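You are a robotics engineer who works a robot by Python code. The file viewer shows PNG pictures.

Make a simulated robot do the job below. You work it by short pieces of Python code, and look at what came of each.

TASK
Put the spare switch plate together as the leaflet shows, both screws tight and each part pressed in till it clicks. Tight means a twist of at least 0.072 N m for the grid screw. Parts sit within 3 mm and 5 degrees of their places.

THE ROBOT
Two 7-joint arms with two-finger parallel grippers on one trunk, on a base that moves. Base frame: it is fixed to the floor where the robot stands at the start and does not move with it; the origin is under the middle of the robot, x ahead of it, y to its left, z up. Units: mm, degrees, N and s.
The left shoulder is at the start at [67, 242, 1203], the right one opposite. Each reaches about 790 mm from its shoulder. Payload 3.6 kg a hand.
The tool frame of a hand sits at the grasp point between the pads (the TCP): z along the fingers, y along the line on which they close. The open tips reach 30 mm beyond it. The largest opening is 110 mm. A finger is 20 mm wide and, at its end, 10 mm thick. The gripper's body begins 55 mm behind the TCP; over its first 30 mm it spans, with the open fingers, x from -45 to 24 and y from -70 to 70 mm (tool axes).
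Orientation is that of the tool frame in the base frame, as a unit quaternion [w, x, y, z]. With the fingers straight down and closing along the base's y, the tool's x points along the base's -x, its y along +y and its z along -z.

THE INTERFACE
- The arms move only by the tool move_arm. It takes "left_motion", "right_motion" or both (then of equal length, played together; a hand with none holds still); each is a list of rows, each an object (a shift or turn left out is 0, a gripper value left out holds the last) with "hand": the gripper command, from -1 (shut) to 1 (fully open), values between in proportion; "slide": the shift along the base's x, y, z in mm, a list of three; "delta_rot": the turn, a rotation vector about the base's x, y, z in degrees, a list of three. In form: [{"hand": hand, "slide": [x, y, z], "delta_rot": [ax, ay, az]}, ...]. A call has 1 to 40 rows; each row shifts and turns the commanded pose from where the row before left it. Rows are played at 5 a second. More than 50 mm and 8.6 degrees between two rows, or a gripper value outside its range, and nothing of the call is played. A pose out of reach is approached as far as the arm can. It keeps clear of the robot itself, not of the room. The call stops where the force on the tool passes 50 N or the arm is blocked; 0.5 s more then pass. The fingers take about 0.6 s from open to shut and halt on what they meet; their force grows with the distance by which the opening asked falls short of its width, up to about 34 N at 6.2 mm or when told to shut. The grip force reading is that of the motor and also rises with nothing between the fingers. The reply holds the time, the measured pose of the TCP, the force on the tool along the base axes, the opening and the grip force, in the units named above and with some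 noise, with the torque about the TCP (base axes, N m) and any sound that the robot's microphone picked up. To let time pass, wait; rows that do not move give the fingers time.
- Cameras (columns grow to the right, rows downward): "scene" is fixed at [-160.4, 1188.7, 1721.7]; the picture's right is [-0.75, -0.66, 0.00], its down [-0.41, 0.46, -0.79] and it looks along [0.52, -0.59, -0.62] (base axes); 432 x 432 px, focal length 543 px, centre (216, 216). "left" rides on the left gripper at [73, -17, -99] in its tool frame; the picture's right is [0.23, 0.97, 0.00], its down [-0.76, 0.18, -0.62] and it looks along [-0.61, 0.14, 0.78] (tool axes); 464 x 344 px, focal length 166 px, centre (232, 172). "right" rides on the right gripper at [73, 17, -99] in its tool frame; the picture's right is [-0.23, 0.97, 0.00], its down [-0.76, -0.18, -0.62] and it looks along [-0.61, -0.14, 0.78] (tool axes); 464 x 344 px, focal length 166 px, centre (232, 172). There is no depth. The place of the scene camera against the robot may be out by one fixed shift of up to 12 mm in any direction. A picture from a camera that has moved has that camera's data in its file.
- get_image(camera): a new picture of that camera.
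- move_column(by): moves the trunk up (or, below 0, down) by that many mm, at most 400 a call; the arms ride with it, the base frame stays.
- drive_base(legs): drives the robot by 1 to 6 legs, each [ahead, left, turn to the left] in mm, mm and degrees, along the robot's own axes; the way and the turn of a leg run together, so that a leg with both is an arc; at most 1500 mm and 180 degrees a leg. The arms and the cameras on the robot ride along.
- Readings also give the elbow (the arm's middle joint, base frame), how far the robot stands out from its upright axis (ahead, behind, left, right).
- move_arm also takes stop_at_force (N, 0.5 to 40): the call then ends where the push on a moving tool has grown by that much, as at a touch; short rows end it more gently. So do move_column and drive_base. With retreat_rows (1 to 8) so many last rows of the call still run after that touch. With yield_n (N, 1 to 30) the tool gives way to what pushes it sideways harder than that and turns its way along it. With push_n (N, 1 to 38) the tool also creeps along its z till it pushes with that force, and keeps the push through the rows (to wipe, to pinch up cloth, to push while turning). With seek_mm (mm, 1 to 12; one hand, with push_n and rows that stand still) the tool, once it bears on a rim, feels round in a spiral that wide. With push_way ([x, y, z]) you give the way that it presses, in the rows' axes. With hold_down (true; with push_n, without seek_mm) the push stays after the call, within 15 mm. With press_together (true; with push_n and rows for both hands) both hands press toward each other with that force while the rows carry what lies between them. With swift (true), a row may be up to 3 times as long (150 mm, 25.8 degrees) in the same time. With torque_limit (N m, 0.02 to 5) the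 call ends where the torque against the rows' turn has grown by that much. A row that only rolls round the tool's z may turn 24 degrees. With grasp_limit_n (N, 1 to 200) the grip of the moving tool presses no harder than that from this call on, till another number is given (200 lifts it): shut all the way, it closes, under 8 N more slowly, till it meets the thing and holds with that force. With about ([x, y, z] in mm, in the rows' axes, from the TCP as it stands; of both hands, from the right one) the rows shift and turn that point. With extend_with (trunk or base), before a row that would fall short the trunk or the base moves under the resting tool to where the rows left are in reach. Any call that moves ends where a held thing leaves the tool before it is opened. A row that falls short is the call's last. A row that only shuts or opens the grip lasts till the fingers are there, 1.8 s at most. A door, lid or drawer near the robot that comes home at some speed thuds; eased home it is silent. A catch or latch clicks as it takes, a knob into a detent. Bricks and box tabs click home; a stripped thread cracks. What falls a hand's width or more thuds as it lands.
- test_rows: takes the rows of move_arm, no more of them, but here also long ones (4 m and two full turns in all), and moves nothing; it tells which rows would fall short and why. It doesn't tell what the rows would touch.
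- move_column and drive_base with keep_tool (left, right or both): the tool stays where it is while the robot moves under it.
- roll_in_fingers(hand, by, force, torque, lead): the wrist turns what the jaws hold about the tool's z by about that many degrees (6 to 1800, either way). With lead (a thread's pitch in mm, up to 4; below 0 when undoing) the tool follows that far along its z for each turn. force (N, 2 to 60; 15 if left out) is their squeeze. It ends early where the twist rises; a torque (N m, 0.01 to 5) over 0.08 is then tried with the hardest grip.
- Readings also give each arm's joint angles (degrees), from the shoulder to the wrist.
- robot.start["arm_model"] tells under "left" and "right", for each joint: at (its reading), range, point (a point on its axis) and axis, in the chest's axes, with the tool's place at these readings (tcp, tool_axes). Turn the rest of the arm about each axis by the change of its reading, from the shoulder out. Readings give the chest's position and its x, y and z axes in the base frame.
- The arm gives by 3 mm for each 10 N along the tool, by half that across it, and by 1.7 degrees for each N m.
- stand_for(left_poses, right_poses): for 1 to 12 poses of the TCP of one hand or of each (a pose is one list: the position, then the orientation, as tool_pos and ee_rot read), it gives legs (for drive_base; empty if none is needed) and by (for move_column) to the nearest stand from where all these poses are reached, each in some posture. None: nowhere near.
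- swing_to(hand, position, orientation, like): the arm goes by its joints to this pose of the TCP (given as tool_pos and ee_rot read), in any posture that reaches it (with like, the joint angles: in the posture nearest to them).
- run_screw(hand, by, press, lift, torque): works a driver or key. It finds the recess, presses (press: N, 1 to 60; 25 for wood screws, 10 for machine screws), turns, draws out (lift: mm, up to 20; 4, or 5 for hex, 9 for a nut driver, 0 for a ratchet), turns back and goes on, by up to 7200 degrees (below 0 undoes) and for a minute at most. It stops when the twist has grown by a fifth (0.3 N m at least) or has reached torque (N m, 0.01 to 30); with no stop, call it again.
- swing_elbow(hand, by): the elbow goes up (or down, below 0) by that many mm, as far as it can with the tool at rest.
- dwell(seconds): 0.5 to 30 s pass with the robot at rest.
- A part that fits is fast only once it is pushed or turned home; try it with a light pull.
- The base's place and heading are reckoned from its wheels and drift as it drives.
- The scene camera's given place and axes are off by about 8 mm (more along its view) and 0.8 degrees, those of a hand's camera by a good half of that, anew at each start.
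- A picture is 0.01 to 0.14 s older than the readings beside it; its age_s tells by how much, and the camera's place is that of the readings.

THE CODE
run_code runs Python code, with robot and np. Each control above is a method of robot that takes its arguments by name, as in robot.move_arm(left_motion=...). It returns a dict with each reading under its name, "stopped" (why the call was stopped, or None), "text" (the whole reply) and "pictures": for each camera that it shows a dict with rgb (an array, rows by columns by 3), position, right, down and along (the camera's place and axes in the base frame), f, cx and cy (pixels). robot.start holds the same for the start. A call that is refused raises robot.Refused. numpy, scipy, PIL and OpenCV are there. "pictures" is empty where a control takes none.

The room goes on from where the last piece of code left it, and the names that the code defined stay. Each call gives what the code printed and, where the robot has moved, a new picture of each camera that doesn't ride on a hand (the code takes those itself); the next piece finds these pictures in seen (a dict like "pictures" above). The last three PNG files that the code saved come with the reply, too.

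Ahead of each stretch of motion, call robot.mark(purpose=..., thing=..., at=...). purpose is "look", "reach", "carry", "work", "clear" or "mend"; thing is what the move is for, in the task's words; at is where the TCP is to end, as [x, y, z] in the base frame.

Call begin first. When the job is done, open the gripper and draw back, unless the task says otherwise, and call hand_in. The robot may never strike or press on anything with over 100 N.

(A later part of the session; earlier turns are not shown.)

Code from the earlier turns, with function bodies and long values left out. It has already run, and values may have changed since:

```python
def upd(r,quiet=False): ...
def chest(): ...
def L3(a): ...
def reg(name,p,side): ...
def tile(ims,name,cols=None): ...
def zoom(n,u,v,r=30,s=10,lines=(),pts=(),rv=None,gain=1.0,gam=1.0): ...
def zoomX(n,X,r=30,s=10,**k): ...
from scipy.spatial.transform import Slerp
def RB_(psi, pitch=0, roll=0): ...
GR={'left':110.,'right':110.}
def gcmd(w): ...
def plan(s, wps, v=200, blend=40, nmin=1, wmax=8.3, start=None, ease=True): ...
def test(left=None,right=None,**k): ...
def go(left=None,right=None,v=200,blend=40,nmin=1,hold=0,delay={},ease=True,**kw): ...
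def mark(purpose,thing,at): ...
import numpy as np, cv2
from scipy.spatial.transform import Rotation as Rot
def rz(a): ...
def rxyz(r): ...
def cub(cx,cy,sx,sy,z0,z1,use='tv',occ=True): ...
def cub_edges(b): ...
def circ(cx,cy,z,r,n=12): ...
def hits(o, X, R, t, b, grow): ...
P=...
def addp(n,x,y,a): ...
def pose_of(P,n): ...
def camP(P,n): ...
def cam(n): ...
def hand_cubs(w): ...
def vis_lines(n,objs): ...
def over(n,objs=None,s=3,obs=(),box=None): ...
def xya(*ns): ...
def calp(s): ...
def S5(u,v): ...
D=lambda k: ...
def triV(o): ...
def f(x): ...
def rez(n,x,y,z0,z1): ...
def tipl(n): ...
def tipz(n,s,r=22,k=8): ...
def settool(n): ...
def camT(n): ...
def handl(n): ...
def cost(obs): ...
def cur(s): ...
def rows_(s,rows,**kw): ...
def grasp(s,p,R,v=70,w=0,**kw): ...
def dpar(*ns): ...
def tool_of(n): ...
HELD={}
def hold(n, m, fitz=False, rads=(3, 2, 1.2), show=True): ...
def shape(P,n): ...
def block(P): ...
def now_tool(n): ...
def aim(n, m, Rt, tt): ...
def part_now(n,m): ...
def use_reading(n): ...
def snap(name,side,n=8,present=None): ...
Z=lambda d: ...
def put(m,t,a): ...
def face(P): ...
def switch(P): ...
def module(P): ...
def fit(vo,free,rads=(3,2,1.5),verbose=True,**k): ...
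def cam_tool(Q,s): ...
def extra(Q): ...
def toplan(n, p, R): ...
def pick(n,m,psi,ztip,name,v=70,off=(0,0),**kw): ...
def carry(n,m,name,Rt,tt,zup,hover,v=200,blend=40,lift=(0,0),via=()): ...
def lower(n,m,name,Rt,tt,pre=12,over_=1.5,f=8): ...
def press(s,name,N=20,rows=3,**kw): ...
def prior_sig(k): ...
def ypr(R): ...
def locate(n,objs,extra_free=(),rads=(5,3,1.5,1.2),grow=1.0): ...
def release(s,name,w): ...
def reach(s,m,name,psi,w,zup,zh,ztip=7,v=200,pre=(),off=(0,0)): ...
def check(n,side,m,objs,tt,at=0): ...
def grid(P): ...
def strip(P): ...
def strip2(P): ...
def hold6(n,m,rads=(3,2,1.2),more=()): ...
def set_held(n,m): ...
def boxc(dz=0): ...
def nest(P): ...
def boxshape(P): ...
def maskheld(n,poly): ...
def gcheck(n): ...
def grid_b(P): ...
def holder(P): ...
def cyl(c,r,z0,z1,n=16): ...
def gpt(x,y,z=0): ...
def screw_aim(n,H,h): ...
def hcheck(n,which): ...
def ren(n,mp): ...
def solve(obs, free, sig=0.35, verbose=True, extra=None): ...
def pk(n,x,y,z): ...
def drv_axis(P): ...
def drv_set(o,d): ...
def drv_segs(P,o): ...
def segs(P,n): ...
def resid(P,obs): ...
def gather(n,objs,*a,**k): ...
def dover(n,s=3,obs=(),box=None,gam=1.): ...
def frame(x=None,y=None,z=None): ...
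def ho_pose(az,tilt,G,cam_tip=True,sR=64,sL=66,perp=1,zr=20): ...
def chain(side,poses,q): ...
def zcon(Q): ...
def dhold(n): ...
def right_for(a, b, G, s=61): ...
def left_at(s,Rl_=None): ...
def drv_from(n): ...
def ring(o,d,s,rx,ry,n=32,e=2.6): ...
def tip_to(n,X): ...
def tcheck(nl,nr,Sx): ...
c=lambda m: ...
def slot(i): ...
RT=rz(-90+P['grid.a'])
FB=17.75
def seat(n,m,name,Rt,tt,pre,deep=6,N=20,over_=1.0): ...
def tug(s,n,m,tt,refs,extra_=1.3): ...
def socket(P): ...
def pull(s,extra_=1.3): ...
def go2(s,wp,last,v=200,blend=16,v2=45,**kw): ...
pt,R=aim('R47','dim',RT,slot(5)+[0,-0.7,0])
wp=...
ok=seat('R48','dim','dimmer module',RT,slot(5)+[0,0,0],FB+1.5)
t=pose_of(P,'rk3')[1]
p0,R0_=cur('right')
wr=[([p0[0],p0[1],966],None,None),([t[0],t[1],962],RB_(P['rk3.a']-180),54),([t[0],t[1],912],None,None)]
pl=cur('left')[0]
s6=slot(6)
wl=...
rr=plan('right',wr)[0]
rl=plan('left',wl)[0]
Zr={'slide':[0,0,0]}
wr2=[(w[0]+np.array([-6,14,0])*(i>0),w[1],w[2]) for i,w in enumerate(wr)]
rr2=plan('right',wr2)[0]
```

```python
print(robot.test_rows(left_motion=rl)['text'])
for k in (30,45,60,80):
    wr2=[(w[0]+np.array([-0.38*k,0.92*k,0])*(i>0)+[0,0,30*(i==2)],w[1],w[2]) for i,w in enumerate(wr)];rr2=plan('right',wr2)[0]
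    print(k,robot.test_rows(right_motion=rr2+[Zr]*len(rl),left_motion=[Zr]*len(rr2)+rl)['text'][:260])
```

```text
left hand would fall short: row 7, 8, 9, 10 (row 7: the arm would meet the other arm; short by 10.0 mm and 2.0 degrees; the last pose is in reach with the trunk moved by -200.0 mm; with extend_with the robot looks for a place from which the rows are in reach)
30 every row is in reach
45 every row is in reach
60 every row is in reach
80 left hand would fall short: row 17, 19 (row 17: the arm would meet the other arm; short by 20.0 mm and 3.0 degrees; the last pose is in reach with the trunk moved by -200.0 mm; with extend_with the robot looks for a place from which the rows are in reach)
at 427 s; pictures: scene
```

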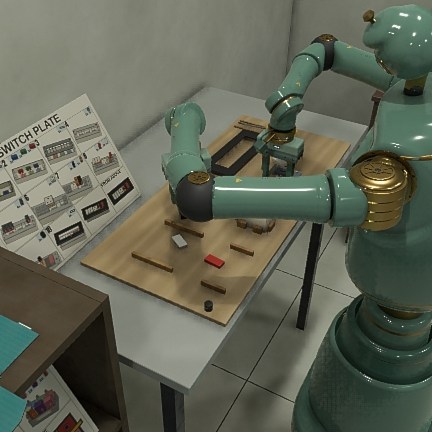

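```python
def both_pick(s,n,m,psi,ztip,name,other_wp,v=200,blend=16):
    o='left' if s=='right' else 'right'
    t=pose_of(P,m)[1];p,R=toplan(n,[t[0],t[1],t[2]+ztip+30],RB_(psi));print('target',p)
    mark('reach',name,p)
    ro,g=plan(o,other_wp,v=v,blend=blend);rs,_=plan(s,[(p,R,None)],v=70);Zr={'slide':[0,0,0]}
    rs=[Zr]*max(0,len(ro)-len(rs))+rs;ro=ro+[Zr]*(len(rs)-len(ro))
    r=robot.move_arm(**{o+'_motion':ro+[Zr],s+'_motion':rs+[{'hand':-1}]});GR[o]=g;GR[s]=0.;upd(r);return r
snap('L48','left',8);locate('L48',['blk','st3','board','rk1','rk2','face']);fit({'L48':['blk']},xya('blk'),rads=(3,2,1.2))
r=both_pick('left','L48','blk',P['blk.a'],22.5,'blank module',wr)
snap('L49','left',8);locate('L49',['st3','board','rk1','rk2','face','rkR']);o=hold('L49','blk')
snap('R50','right',8);locate('R50',['rk3','face','ho','board','rk2']);fit({'R50':['rk3']},xya('rk3'),rads=(3,2,1.2))
tile([over('L49',['blk','st3'],s=8,box=(230,130,55,50)),over('R50',['rk3','ho'],s=8,box=(232,130,55,50))],'a.png',2)
```

```text
L48 fitted TCP [ 53.41 159.59 934.17] - reading [-0.77  1.35  0.47] ypr [-44.98  -0.45  -0.2 ] reading [-45.04  -0.39  -0.13] n 359 med 0.18
blk.x=54.15(0.13) blk.y=160.05(0.13) blk.a=-44.94(0.52)
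  med|r| {'L48': (85, 0.17)}
target [ 54.92 158.7  902.26]
stopped: None | left joints allow a turn about the tool's z of: [240.0, -150.0] / right joints allow a turn about the tool's z of: [220.0, -160.0] | t 429.7
  left pB [ 54.78 159.53 901.4 ] ypr [-45.04   0.09   0.33] F [-0.49  0.11  0.4 ] T [ 0.01 -0.01  0.02] w 43.9 34.0 q [  93.   31.  -88.   89.  117. -107.   48.]
  right pB [ -52.55 -194.04  912.8 ] ypr [-119.61   -0.18   -0.14] F [-0.24 -0.15  0.4 ] T [ 0.01  0.01 -0.02] w 53.6 0.1 q [ 103.   50. -100.  119. -123.   99.  -22.]
  L49 fitted TCP [ 55.04 160.6  901.91] - reading [0.26 1.06 0.51] ypr [-45.    -0.26   0.1 ] reading [-45.04   0.09   0.33] n 215 med 0.13
blk.x=55.57(0.11) blk.y=160.96(0.12) blk.a=-44.86(0.47)
  med|r| {'L49': (93, 0.13)}
in hand [ 0.12  0.53 51.68] yaw 179.8520466182222
  R50 fitted TCP [ -52.62 -193.91  913.39] - reading [-0.07  0.13  0.59] ypr [-119.57   -0.3    -0.22] reading [-119.61   -0.18   -0.14] n 391 med 0.08
rk3.x=-50.45(0.10) rk3.y=-193.32(0.09) rk3.a=60.62(0.36)
  med|r| {'R50': (92, 0.08)}
at 430 s; pictures: scene, a.png
```

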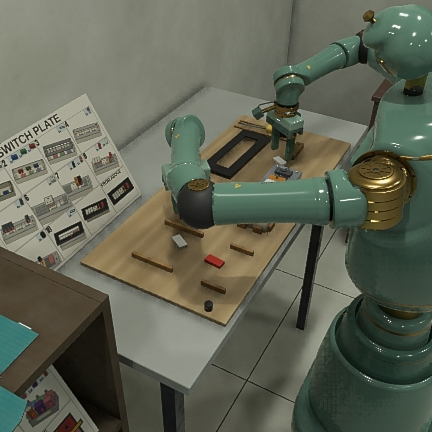

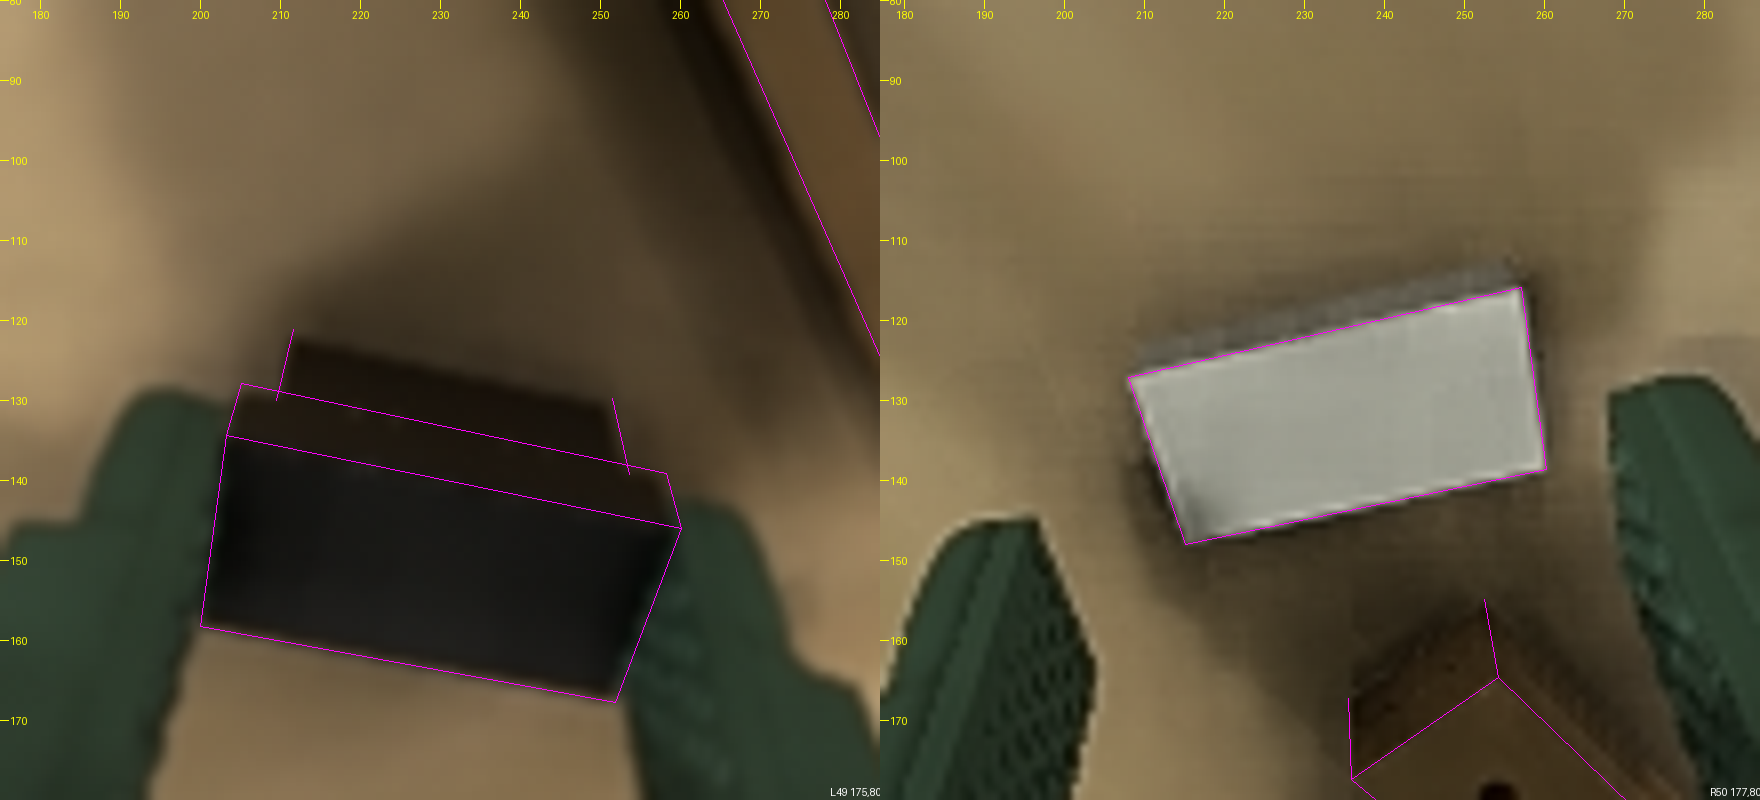

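```python
pt,R=aim('L49','blk',RT,slot(6)+[0,0.5,0]);p0,R0_=cur('left')
wp=[([p0[0],p0[1],985],R0_),([pt[0],pt[1],986],R),(pt+[0,0,FB+24],None)]
mark('carry','blank module',pt)
r=go2('left',wp,pt+[0,0,FB+15.5],blend=22)
o=check('L50','left','blk',['grid','so','swC','swD','dim'],slot(6),at=-90+P['grid.a'])
over('L50',['grid','so','swC','swD','dim','blk'],s=6,box=(232,110,120,110)).save('a.png')
```

```text
stopped: None | left joints allow a turn about the tool's z of: [250.0, -180.0] | t 432.7
  left pB [-110.63  -52.29  967.5 ] ypr [-90.19   0.29   0.36] F [-0.44  0.31  0.5 ] T [-0.01  0.03  0.03] w 43.9 34.1 q [ 101.    2.  -87.  102.  128. -114.   48.]
  cur [-110.63  -52.29  967.5 ]
  L50 fitted TCP [-110.86  -52.04  966.82] - reading [-0.23  0.25 -0.68] ypr [-90.17   0.18   0.4 ] reading [-90.19   0.29   0.36] n 398 med 0.14
  part - place [-1.51 -0.34 33.47] yaw 0.07
at 433 s; pictures: scene, a.png
```

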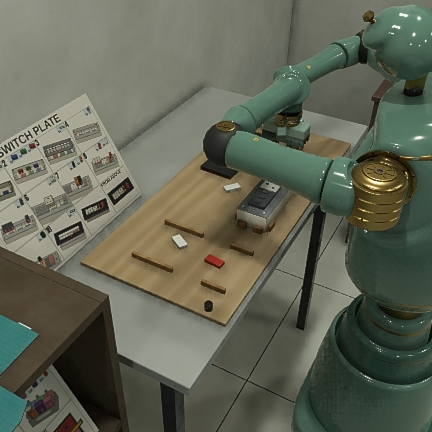

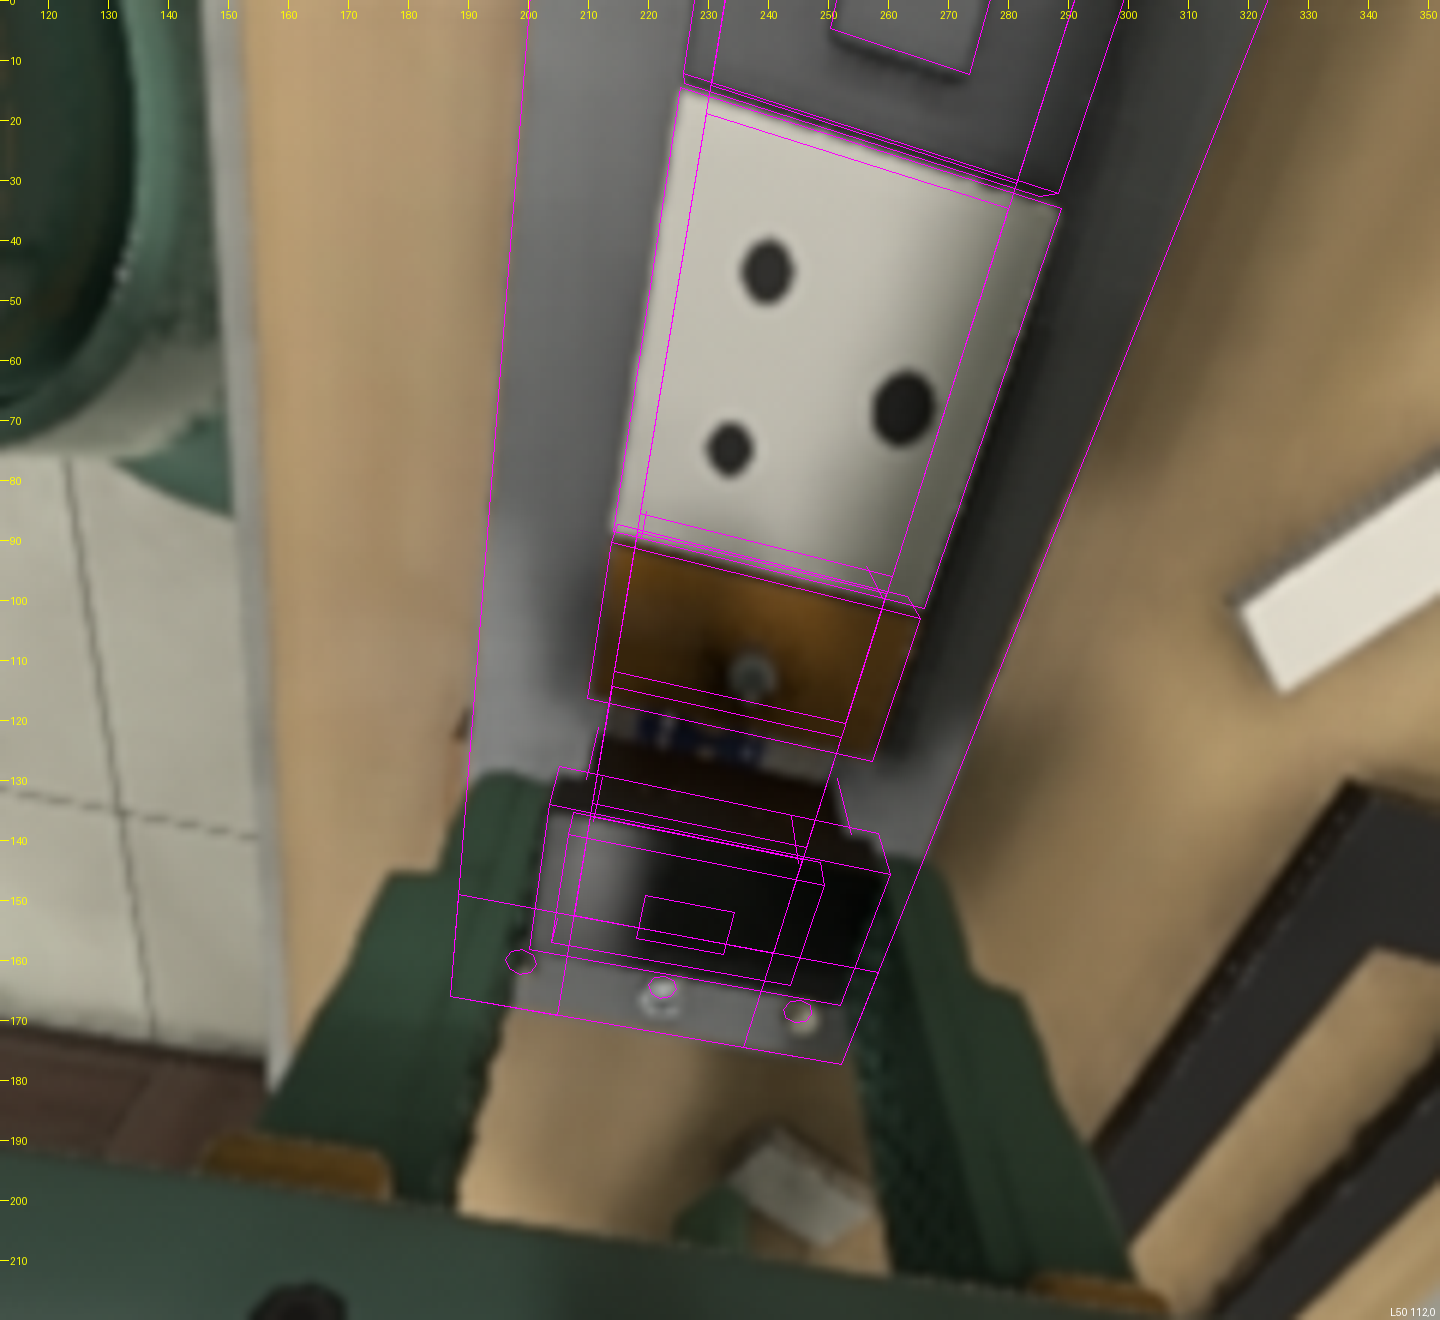

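```python
ok=seat('L50','blk','blank module',RT,slot(6)+[0,0,-0.3],FB+12);print(ok)
if ok: F,e=tug('left','L51','blk',slot(6),['grid','so','swC','swD','dim'],extra_=0.9)
else: check('L51','left','blk',['grid','so','swC','swD','dim'],slot(6),at=-90+P['grid.a'])
over('L51',['grid','so','swC','swD','dim','blk'],s=7,box=(232,140,80,80)).save('a.png')
```

```text
stopped: None | left joints allow a turn about the tool's z of: [240.0, -180.0] | t 434.8
  left pB [-107.95  -51.37  935.2 ] ypr [-90.28  -0.57   0.02] F [-0.14 -3.25  3.2 ] T [-0.03 -0.03  0.  ] w 43.9 34.1 q [  96.    3.  -89.  102.  122. -111.   46.]
  part - place [ 0.85 -0.2   1.47]
stopped: None | left joints allow a turn about the tool's z of: [240.0, -180.0] / heard: snap | t 435.6
  left pB [-108.59  -52.35  932.1 ] ypr [-90.28  -0.5    0.11] F [ 1.08 -1.07 20.  ] T [ 0.19  0.08 -0.04] w 43.9 34.3 q [  96.    3.  -89.  102.  122. -111.   45.]
  cur [-108.59  -52.35  932.1 ]
  part - place [ 0.29 -1.12 -1.63]
True
stopped: None | left joints allow a turn about the tool's z of: [240.0, -180.0] | t 436.7
  left pB [-108.48  -51.86  932.1 ] ypr [-90.35  -0.32  -0.04] F [-0.05 -1.53 -1.1 ] T [0.08 0.03 0.  ] w 43.9 34.2 q [  97.    3.  -89.  102.  122. -111.   46.]
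  cur [-108.48  -51.86  932.1 ]
  pull: rose 0.0 mean force [0.34, -1.69, -0.79]
  L51 fitted TCP [-108.71  -51.1   932.27] - reading [-0.23  0.76  0.17] ypr [-90.17  -0.19   0.16] reading [-90.35  -0.32  -0.04] n 365 med 0.15
  part - place [ 0.42  0.26 -1.08]
at 437 s; pictures: scene, a.png
```

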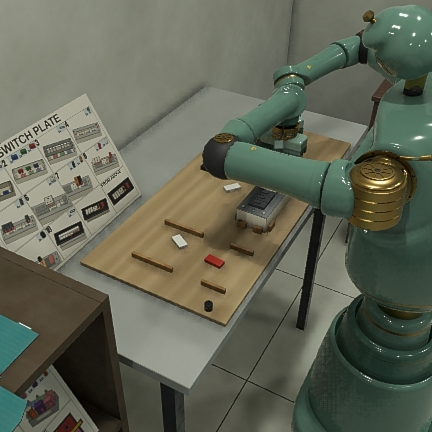

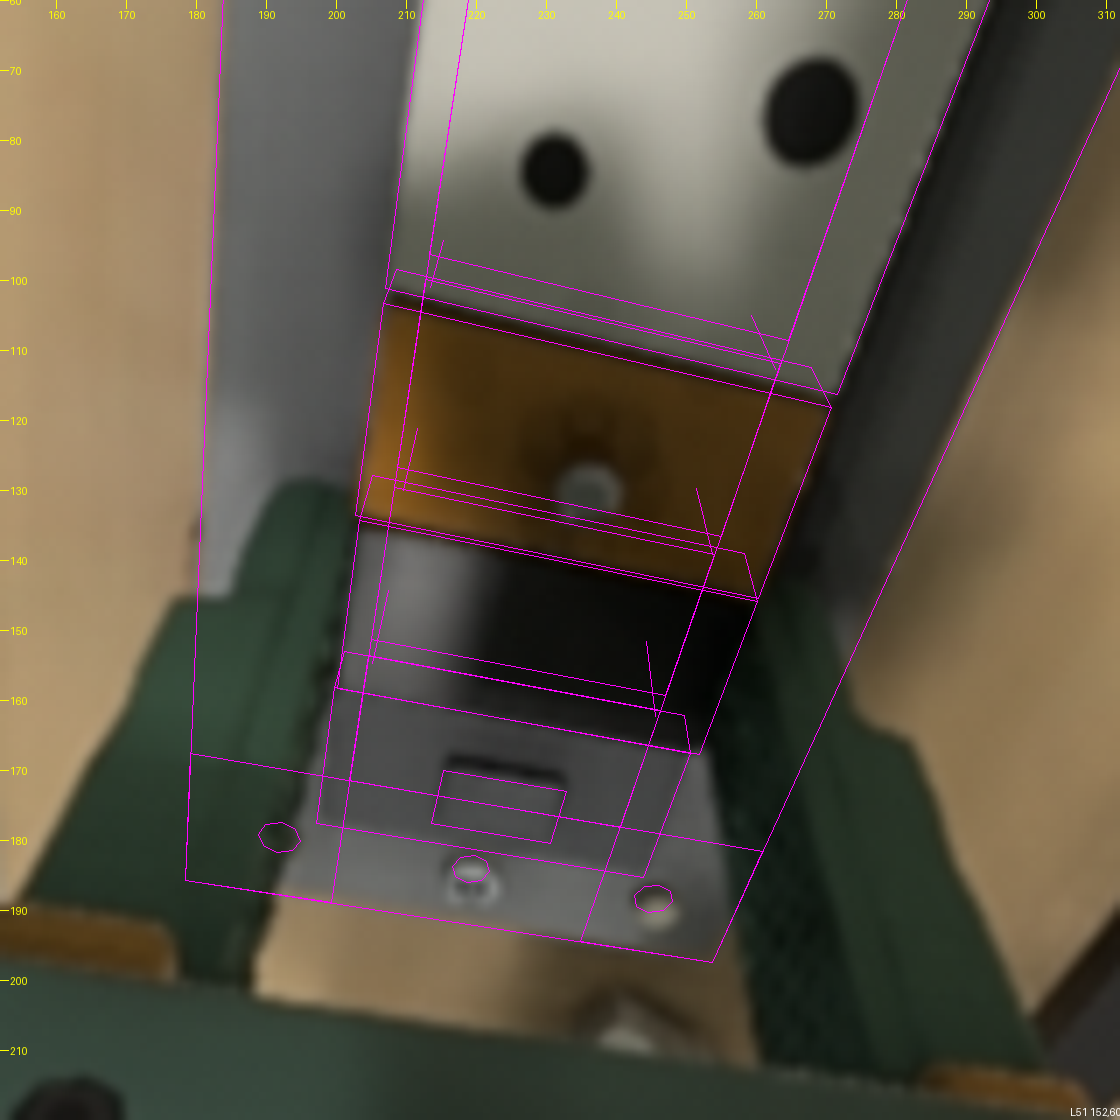

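```python
put('blk',slot(6),-90+P['grid.a'])
release('left','blank module',54)
wl=reach('left','rk1','white rocker',P['rk1.a']-180,54,968,912,ztip=4.5)
snap('R51','right',8);locate('R51',['rk3','face','ho','board','rk2']);fit({'R51':['rk3']},xya('rk3'),rads=(3,2,1.2))
r=both_pick('right','R51','rk3',P['rk3.a']-180,4.2,'white rocker',wl,v=220,blend=16)
snap('R52','right',8);locate('R52',['face','ho','board','rk2','grid'])
P['rk3.a']-=180
o=hold('R52','rk3')
snap('L52','left',8);locate('L52',['rk1','st1','st3','st4','board','rkR']);fit({'L52':['rk1']},xya('rk1'),rads=(3,2,1.2))
tile([over('R52',['rk3','ho'],s=8,box=(232,135,55,50)),over('L52',['rk1','st3'],s=8,box=(230,130,55,50))],'a.png',2)
```

```text
stopped: None | left joints allow a turn about the tool's z of: [240.0, -180.0] | t 437.3
  left pB [-107.45  -49.64  933.8 ] ypr [-90.35  -0.32  -0.04] F [-0.37  0.19  0.  ] T [-0.   -0.01 -0.02] w 53.6 0.0 q [  97.    3.  -89.  102.  122. -111.   46.]
  cur [-107.45  -49.64  933.8 ]
[12] every row is in reach
  R51 fitted TCP [ -52.75 -193.82  913.56] - reading [ 0.06  0.05 -0.14] ypr [-119.56   -0.27   -0.18] reading [-119.61   -0.18   -0.14] n 398 med 0.08
rk3.x=-50.47(0.10) rk3.y=-193.28(0.09) rk3.a=60.64(0.36)
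  med|r| {'R51': (92, 0.08)}
target [ -50.54 -193.34  884.57]
stopped: None | left joints allow a turn about the tool's z of: [160.0, -210.0] / right joints allow a turn about the tool's z of: [220.0, -160.0] | t 441.1
  left pB [ 16.35 258.21 911.8 ] ypr [-121.58   -0.07    0.09] F [-0.31 -0.03  0.1 ] T [ 0.   -0.04 -0.01] w 53.6 0.1 q [  78.   48.  -67.  103.  119. -123.  -27.]
  right pB [ -50.74 -193.33  883.3 ] ypr [-119.61    0.16   -0.02] F [ 0.06 -0.63 -0.3 ] T [-0.02  0.   -0.02] w 42.7 34.2 q [  99.   49. -101.  118. -126.   96.  -20.]
  R52 fitted TCP [ -51.19 -193.53  883.81] - reading [-0.45 -0.2   0.51] ypr [-119.39    0.16   -0.04] reading [-119.61    0.16   -0.02] n 233 med 0.07
rk3.x=-50.56(13.11) rk3.y=-193.44(7.30) rk3.a=-119.11(0.34)
  med|r| {'R52': (74, 0.14)}
in hand [ 0.29  0.52 33.58] yaw 179.72736145850237
  L52 fitted TCP [ 16.18 259.23 911.67] - reading [-0.17  1.02 -0.13] ypr [-121.61    0.03   -0.03] reading [-121.58   -0.07    0.09] n 321 med 0.14
rk1.x=15.28(0.11) rk1.y=260.01(0.10) rk1.a=58.88(0.40)
  med|r| {'L52': (86, 0.07)}
at 441 s; pictures: scene, a.png
```

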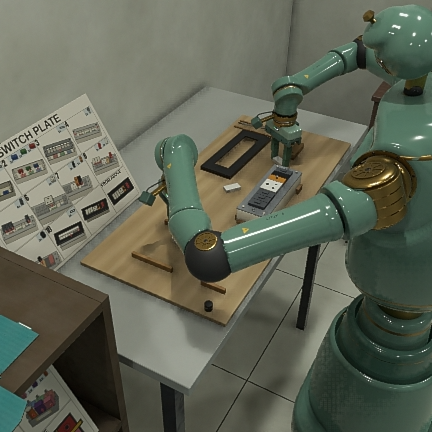

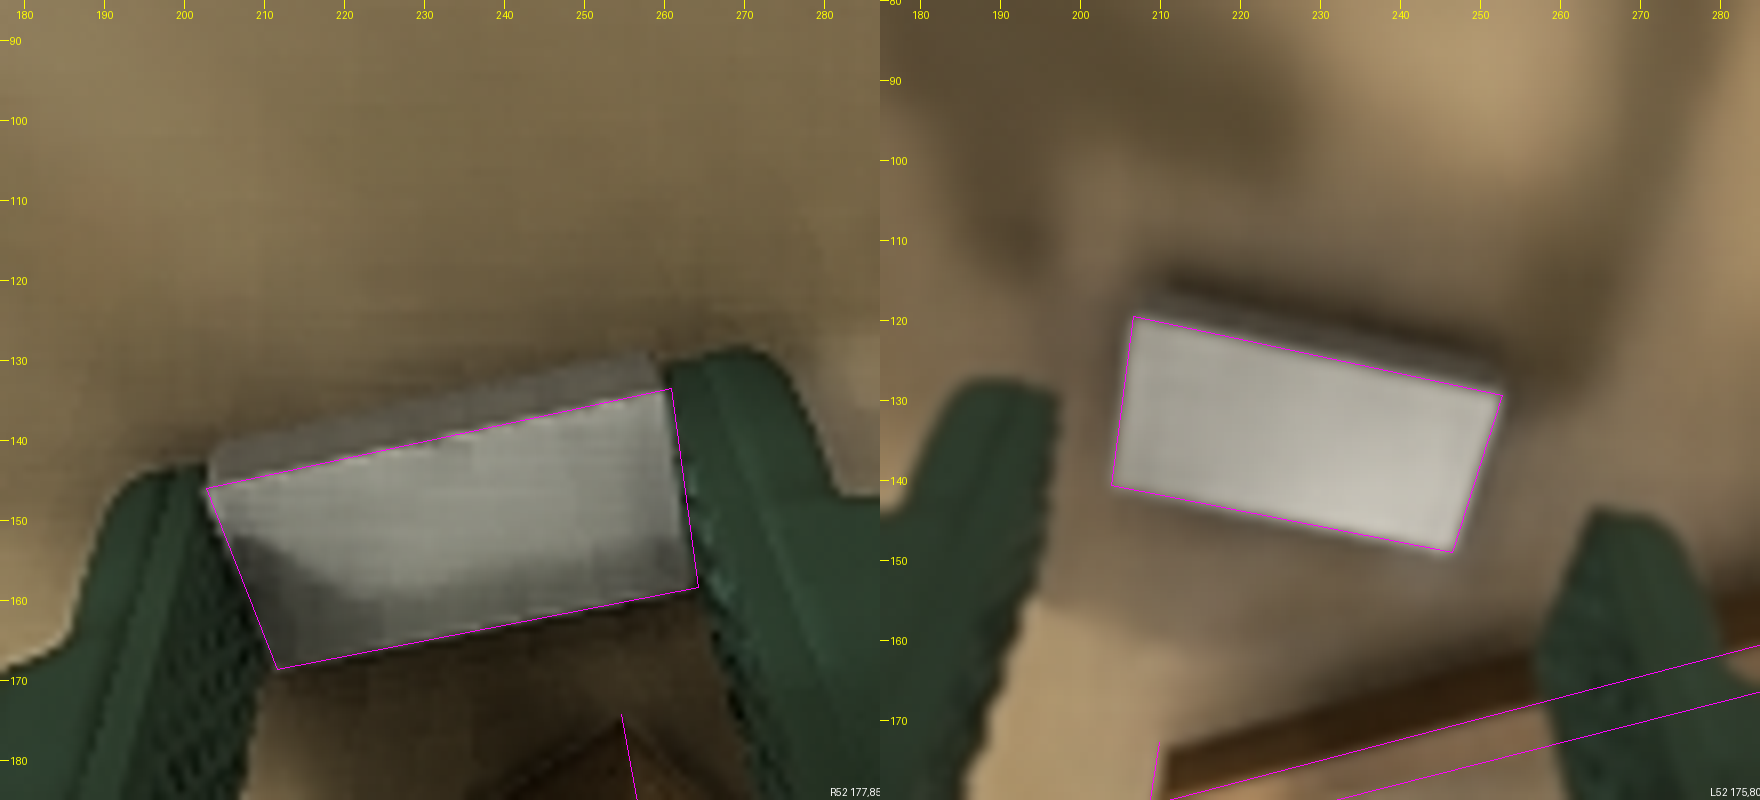

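```python
HELD['rk3'][1][1]=0.2
def rslot(i): return slot(i)+[0,0,P['mH']]
pt,R=aim('R52','rk3',RT,rslot(3)+[0,-0.7,0]);p0,R0_=cur('right')
wp=[([p0[0],p0[1],930],R0_),([p0[0]-8,p0[1]+55,968],Slerp([0,1],Rot.concatenate([R0_,R]))(0.2)),([pt[0],pt[1],968],R),(pt+[0,0,15],None)]
test(right=wp)
mark('carry','white rocker',pt)
r=go2('right',wp,pt+[0,0,7],blend=22)
REF=['grid','swA','swB','swC','so','dim','blk','swD']
o=check('R53','right','rk3',['grid','swA','swB','so'],rslot(3),at=-90+P['grid.a'])
over('R53',REF+['rk3'],s=6,box=(232,110,120,110)).save('a.png')
```

```text
[10] every row is in reach
stopped: None | right joints allow a turn about the tool's z of: [220.0, -150.0] | t 444.0
  right pB [-107.47   42.46  950.6 ] ypr [-90.76   0.02  -0.16] F [-0.26 -0.25 -0.8 ] T [-0.03  0.02 -0.02] w 42.7 33.7 q [ 106.    8.  -95.  108. -118.  102.  -22.]
  cur [-107.47   42.46  950.6 ]
  R53 fitted TCP [-107.69   42.34  950.99] - reading [-0.22 -0.13  0.39] ypr [-90.73   0.07  -0.3 ] reading [-90.76   0.02  -0.16] n 485 med 0.14
  part - place [0.65 0.51 8.76] yaw -0.37
at 444 s; pictures: scene, a.png
```

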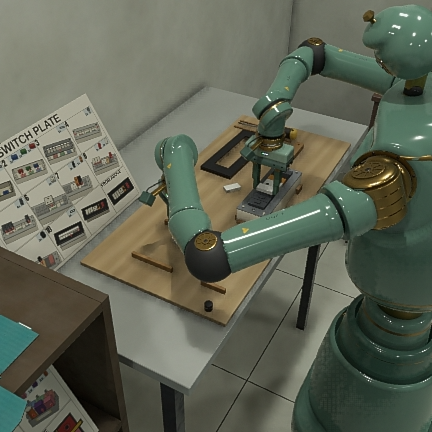

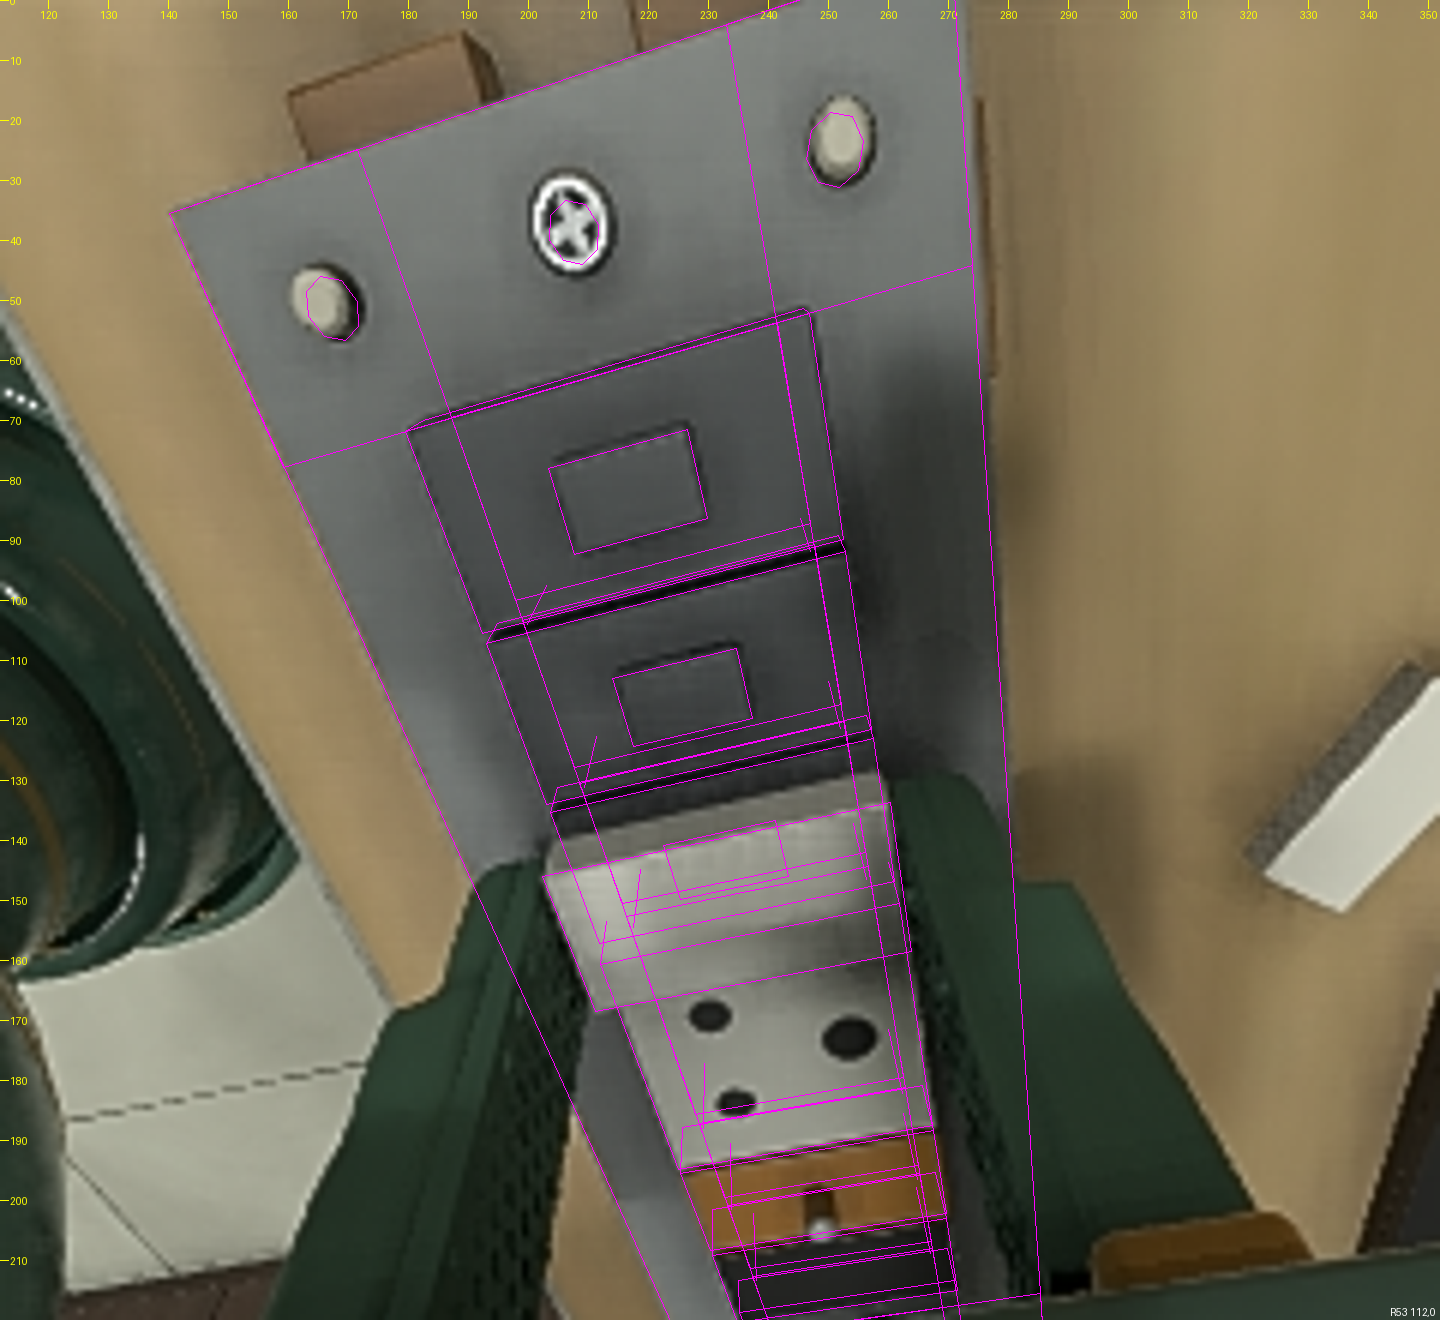

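```python
e=lower('R53','rk3','white rocker',RT,rslot(3),pre=5.5,over_=1.5)
o=check('R54','right','rk3',['grid','swA','swB','so'],rslot(3),at=-90+P['grid.a'])
tile([zoom('R54',232,145,45,10,rv=35,gam=.7),over('R54',['swB','swC','so','rk3'],s=10,box=(232,145,45,35))],'a.png',2)
```

```text
stopped: stopped in row 4 (right hand): the force on the tool changed by as much as was asked; the commanded pose now lies on the row's line, as far along as the tool got | right joints allow a turn about the tool's z of: [220.0, -150.0] / stopped in row 4 (right hand): the force on the tool changed by as much as was asked; the commanded pose now lies on the row's line, as far along as the tool got | t 445.5
  right pB [-108.91   41.15  943.4 ] ypr [-90.28   0.38   0.29] F [1.16 0.14 1.7 ] T [ 0.01 -0.01 -0.03] w 42.7 34.0 q [ 105.    8.  -95.  108. -119.  101.  -22.]
  part - place [-0.52 -0.59  1.56]
  R54 fitted TCP [-108.35   41.63  944.36] - reading [0.55 0.47 0.96] ypr [-90.18   0.35   0.24] reading [-90.28   0.38   0.29] n 506 med 0.18
  part - place [ 0.3  -0.03  2.14] yaw 0.18
at 445 s; pictures: scene, a.png
```

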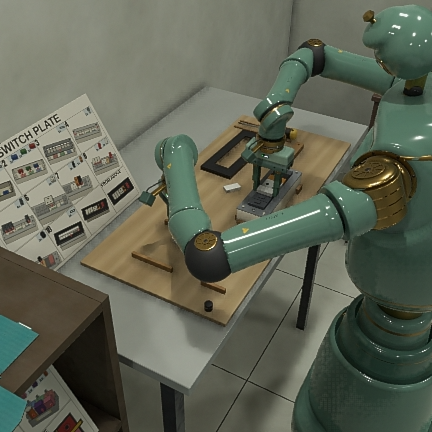

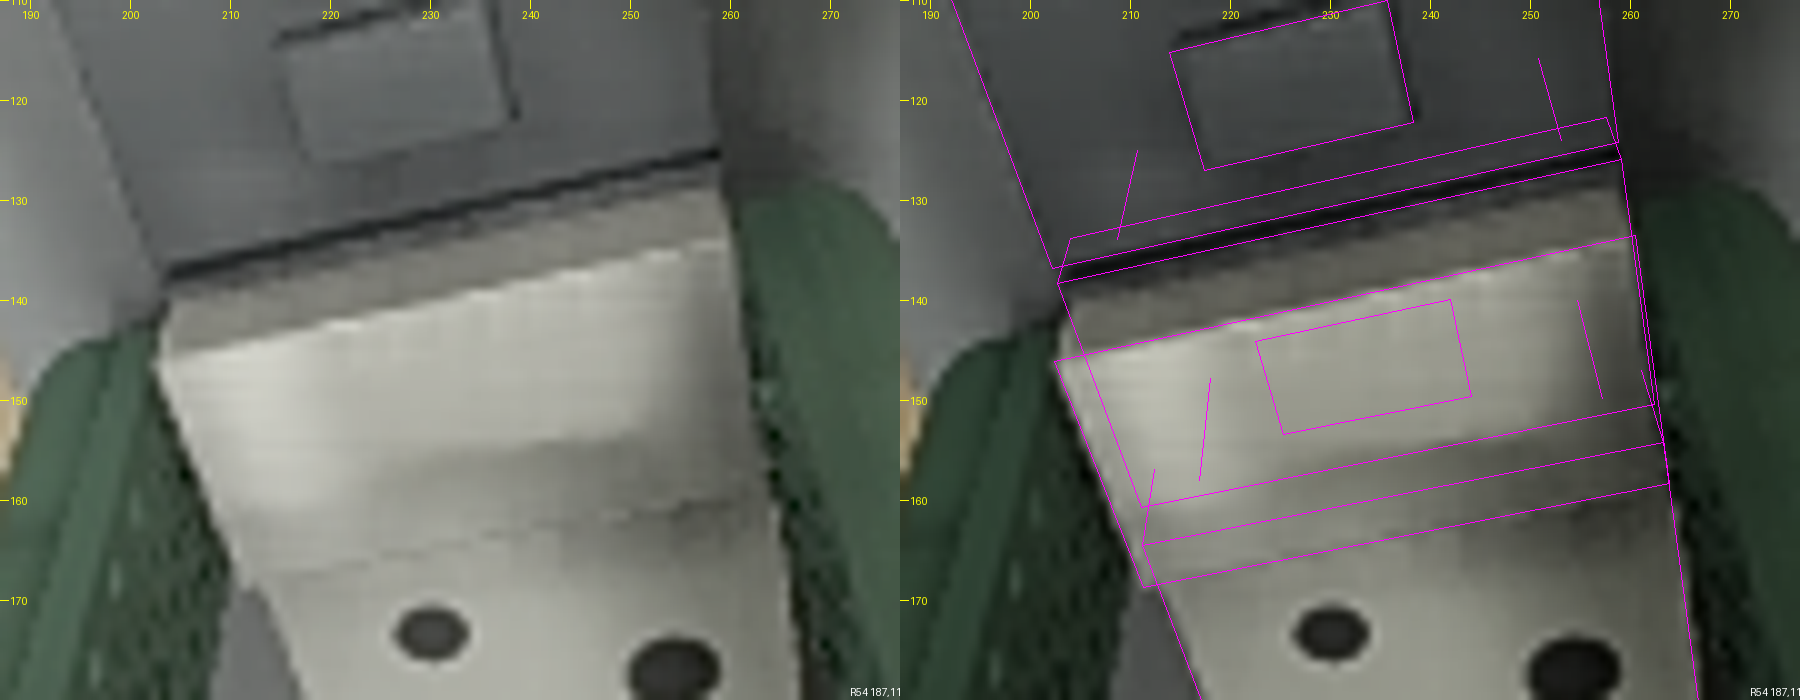

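```python
r=press('right','white rocker',18,rows=3)
ok='snap' in r['text'] or 'click' in r['text']
if ok: F,e=tug('right','R55','rk3',rslot(3),['grid','swA','swB','so'],extra_=1.3)
else: check('R55','right','rk3',['grid','swA','swB','so'],rslot(3),at=-90+P['grid.a'])
tile([zoom('R55',232,145,45,10,rv=35,gam=.7),over('R55',['swB','swC','so','rk3'],s=10,box=(232,145,45,35))],'a.png',2)
```

```text
stopped: None | right joints allow a turn about the tool's z of: [220.0, -150.0] / heard: snap | t 446.3
  right pB [-107.38   41.52  941.8 ] ypr [-90.19   0.45   0.38] F [-0.75  1.61 17.  ] T [-0.04  0.03 -0.02] w 42.7 34.0 q [ 105.    8.  -96.  108. -119.  101.  -22.]
  cur [-107.38   41.52  941.8 ]
stopped: None | right joints allow a turn about the tool's z of: [220.0, -150.0] | t 447.4
  right pB [-107.48   41.54  941.9 ] ypr [-90.19   0.12   0.34] F [-0.21  2.2  -1.4 ] T [-0.   -0.05  0.02] w 42.7 33.9 q [ 105.    8.  -96.  108. -119.  101.  -22.]
  cur [-107.48   41.54  941.9 ]
  pull: rose 0.1 mean force [0.59, 1.51, -1.31]
  R55 fitted TCP [-108.26   42.1   943.15] - reading [-0.78  0.55  1.25] ypr [-90.29   0.22   0.21] reading [-90.19   0.12   0.34] n 517 med 0.18
  part - place [0.37 0.36 0.92]
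at 447 s; pictures: scene, a.png
```

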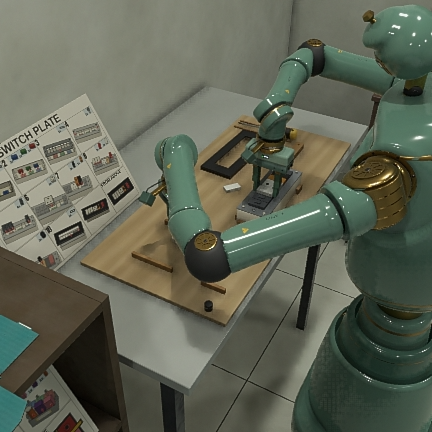

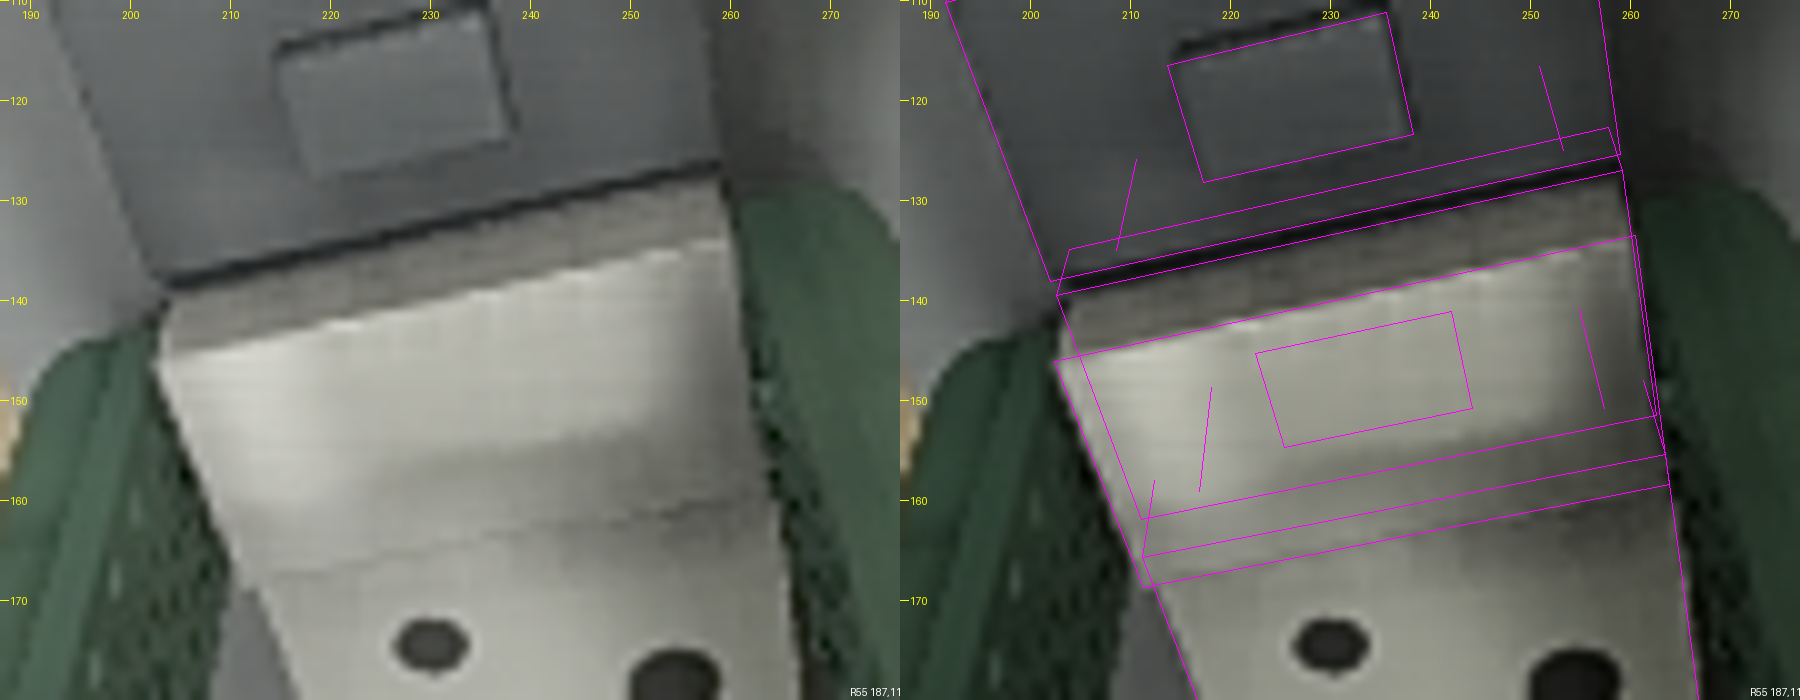

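```python
put('rk3',rslot(3),-90+P['grid.a'])
release('right','white rocker',52)
wp=reach('right','rk2','white rocker',P['rk2.a'],54,966,910,ztip=4.2)
r=go(right=wp,v=200,blend=16,hold=1)
snap('R56','right',8)
o=locate('R56',['rk2','grid','face','board','rk3','so','swB'])
o=fit({'R56':['rk2']},xya('rk2'),rads=(3,2,1.2))
over('R56',['rk2','grid','face','board','rk3','so','swB','swA','swC','dim'],s=4,box=(232,120,200,120)).save('a.png')
```

```text
stopped: None | right joints allow a turn about the tool's z of: [220.0, -150.0] | t 448.0
  right pB [-107.98   41.15  943.3 ] ypr [-90.19   0.12   0.34] F [ 0.19 -0.05  0.2 ] T [0. 0. 0.] w 52.2 0.0 q [ 105.    8.  -96.  108. -119.  101.  -22.]
  cur [-107.98   41.15  943.3 ]
[10] every row is in reach
stopped: None | right joints allow a turn about the tool's z of: [290.0, -80.0] | t 450.5
  right pB [  8.7   -2.33 910.5 ] ypr [-37.7   -0.25  -0.06] F [-0.03  0.31  0.3 ] T [ 0.01 -0.02  0.03] w 53.5 0.1 q [ 107.   12. -105.   88. -111.   91.  -94.]
  R56 fitted TCP [  8.53  -2.45 911.47] - reading [-0.17 -0.12  0.97] ypr [-37.8   -0.27   0.18] reading [-37.7   -0.25  -0.06] n 317 med 0.16
rk2.x=9.81(0.10) rk2.y=-3.79(0.10) rk2.a=-37.92(0.38)
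  med|r| {'R56': (91, 0.09)}
at 450 s; pictures: scene, a.png
```

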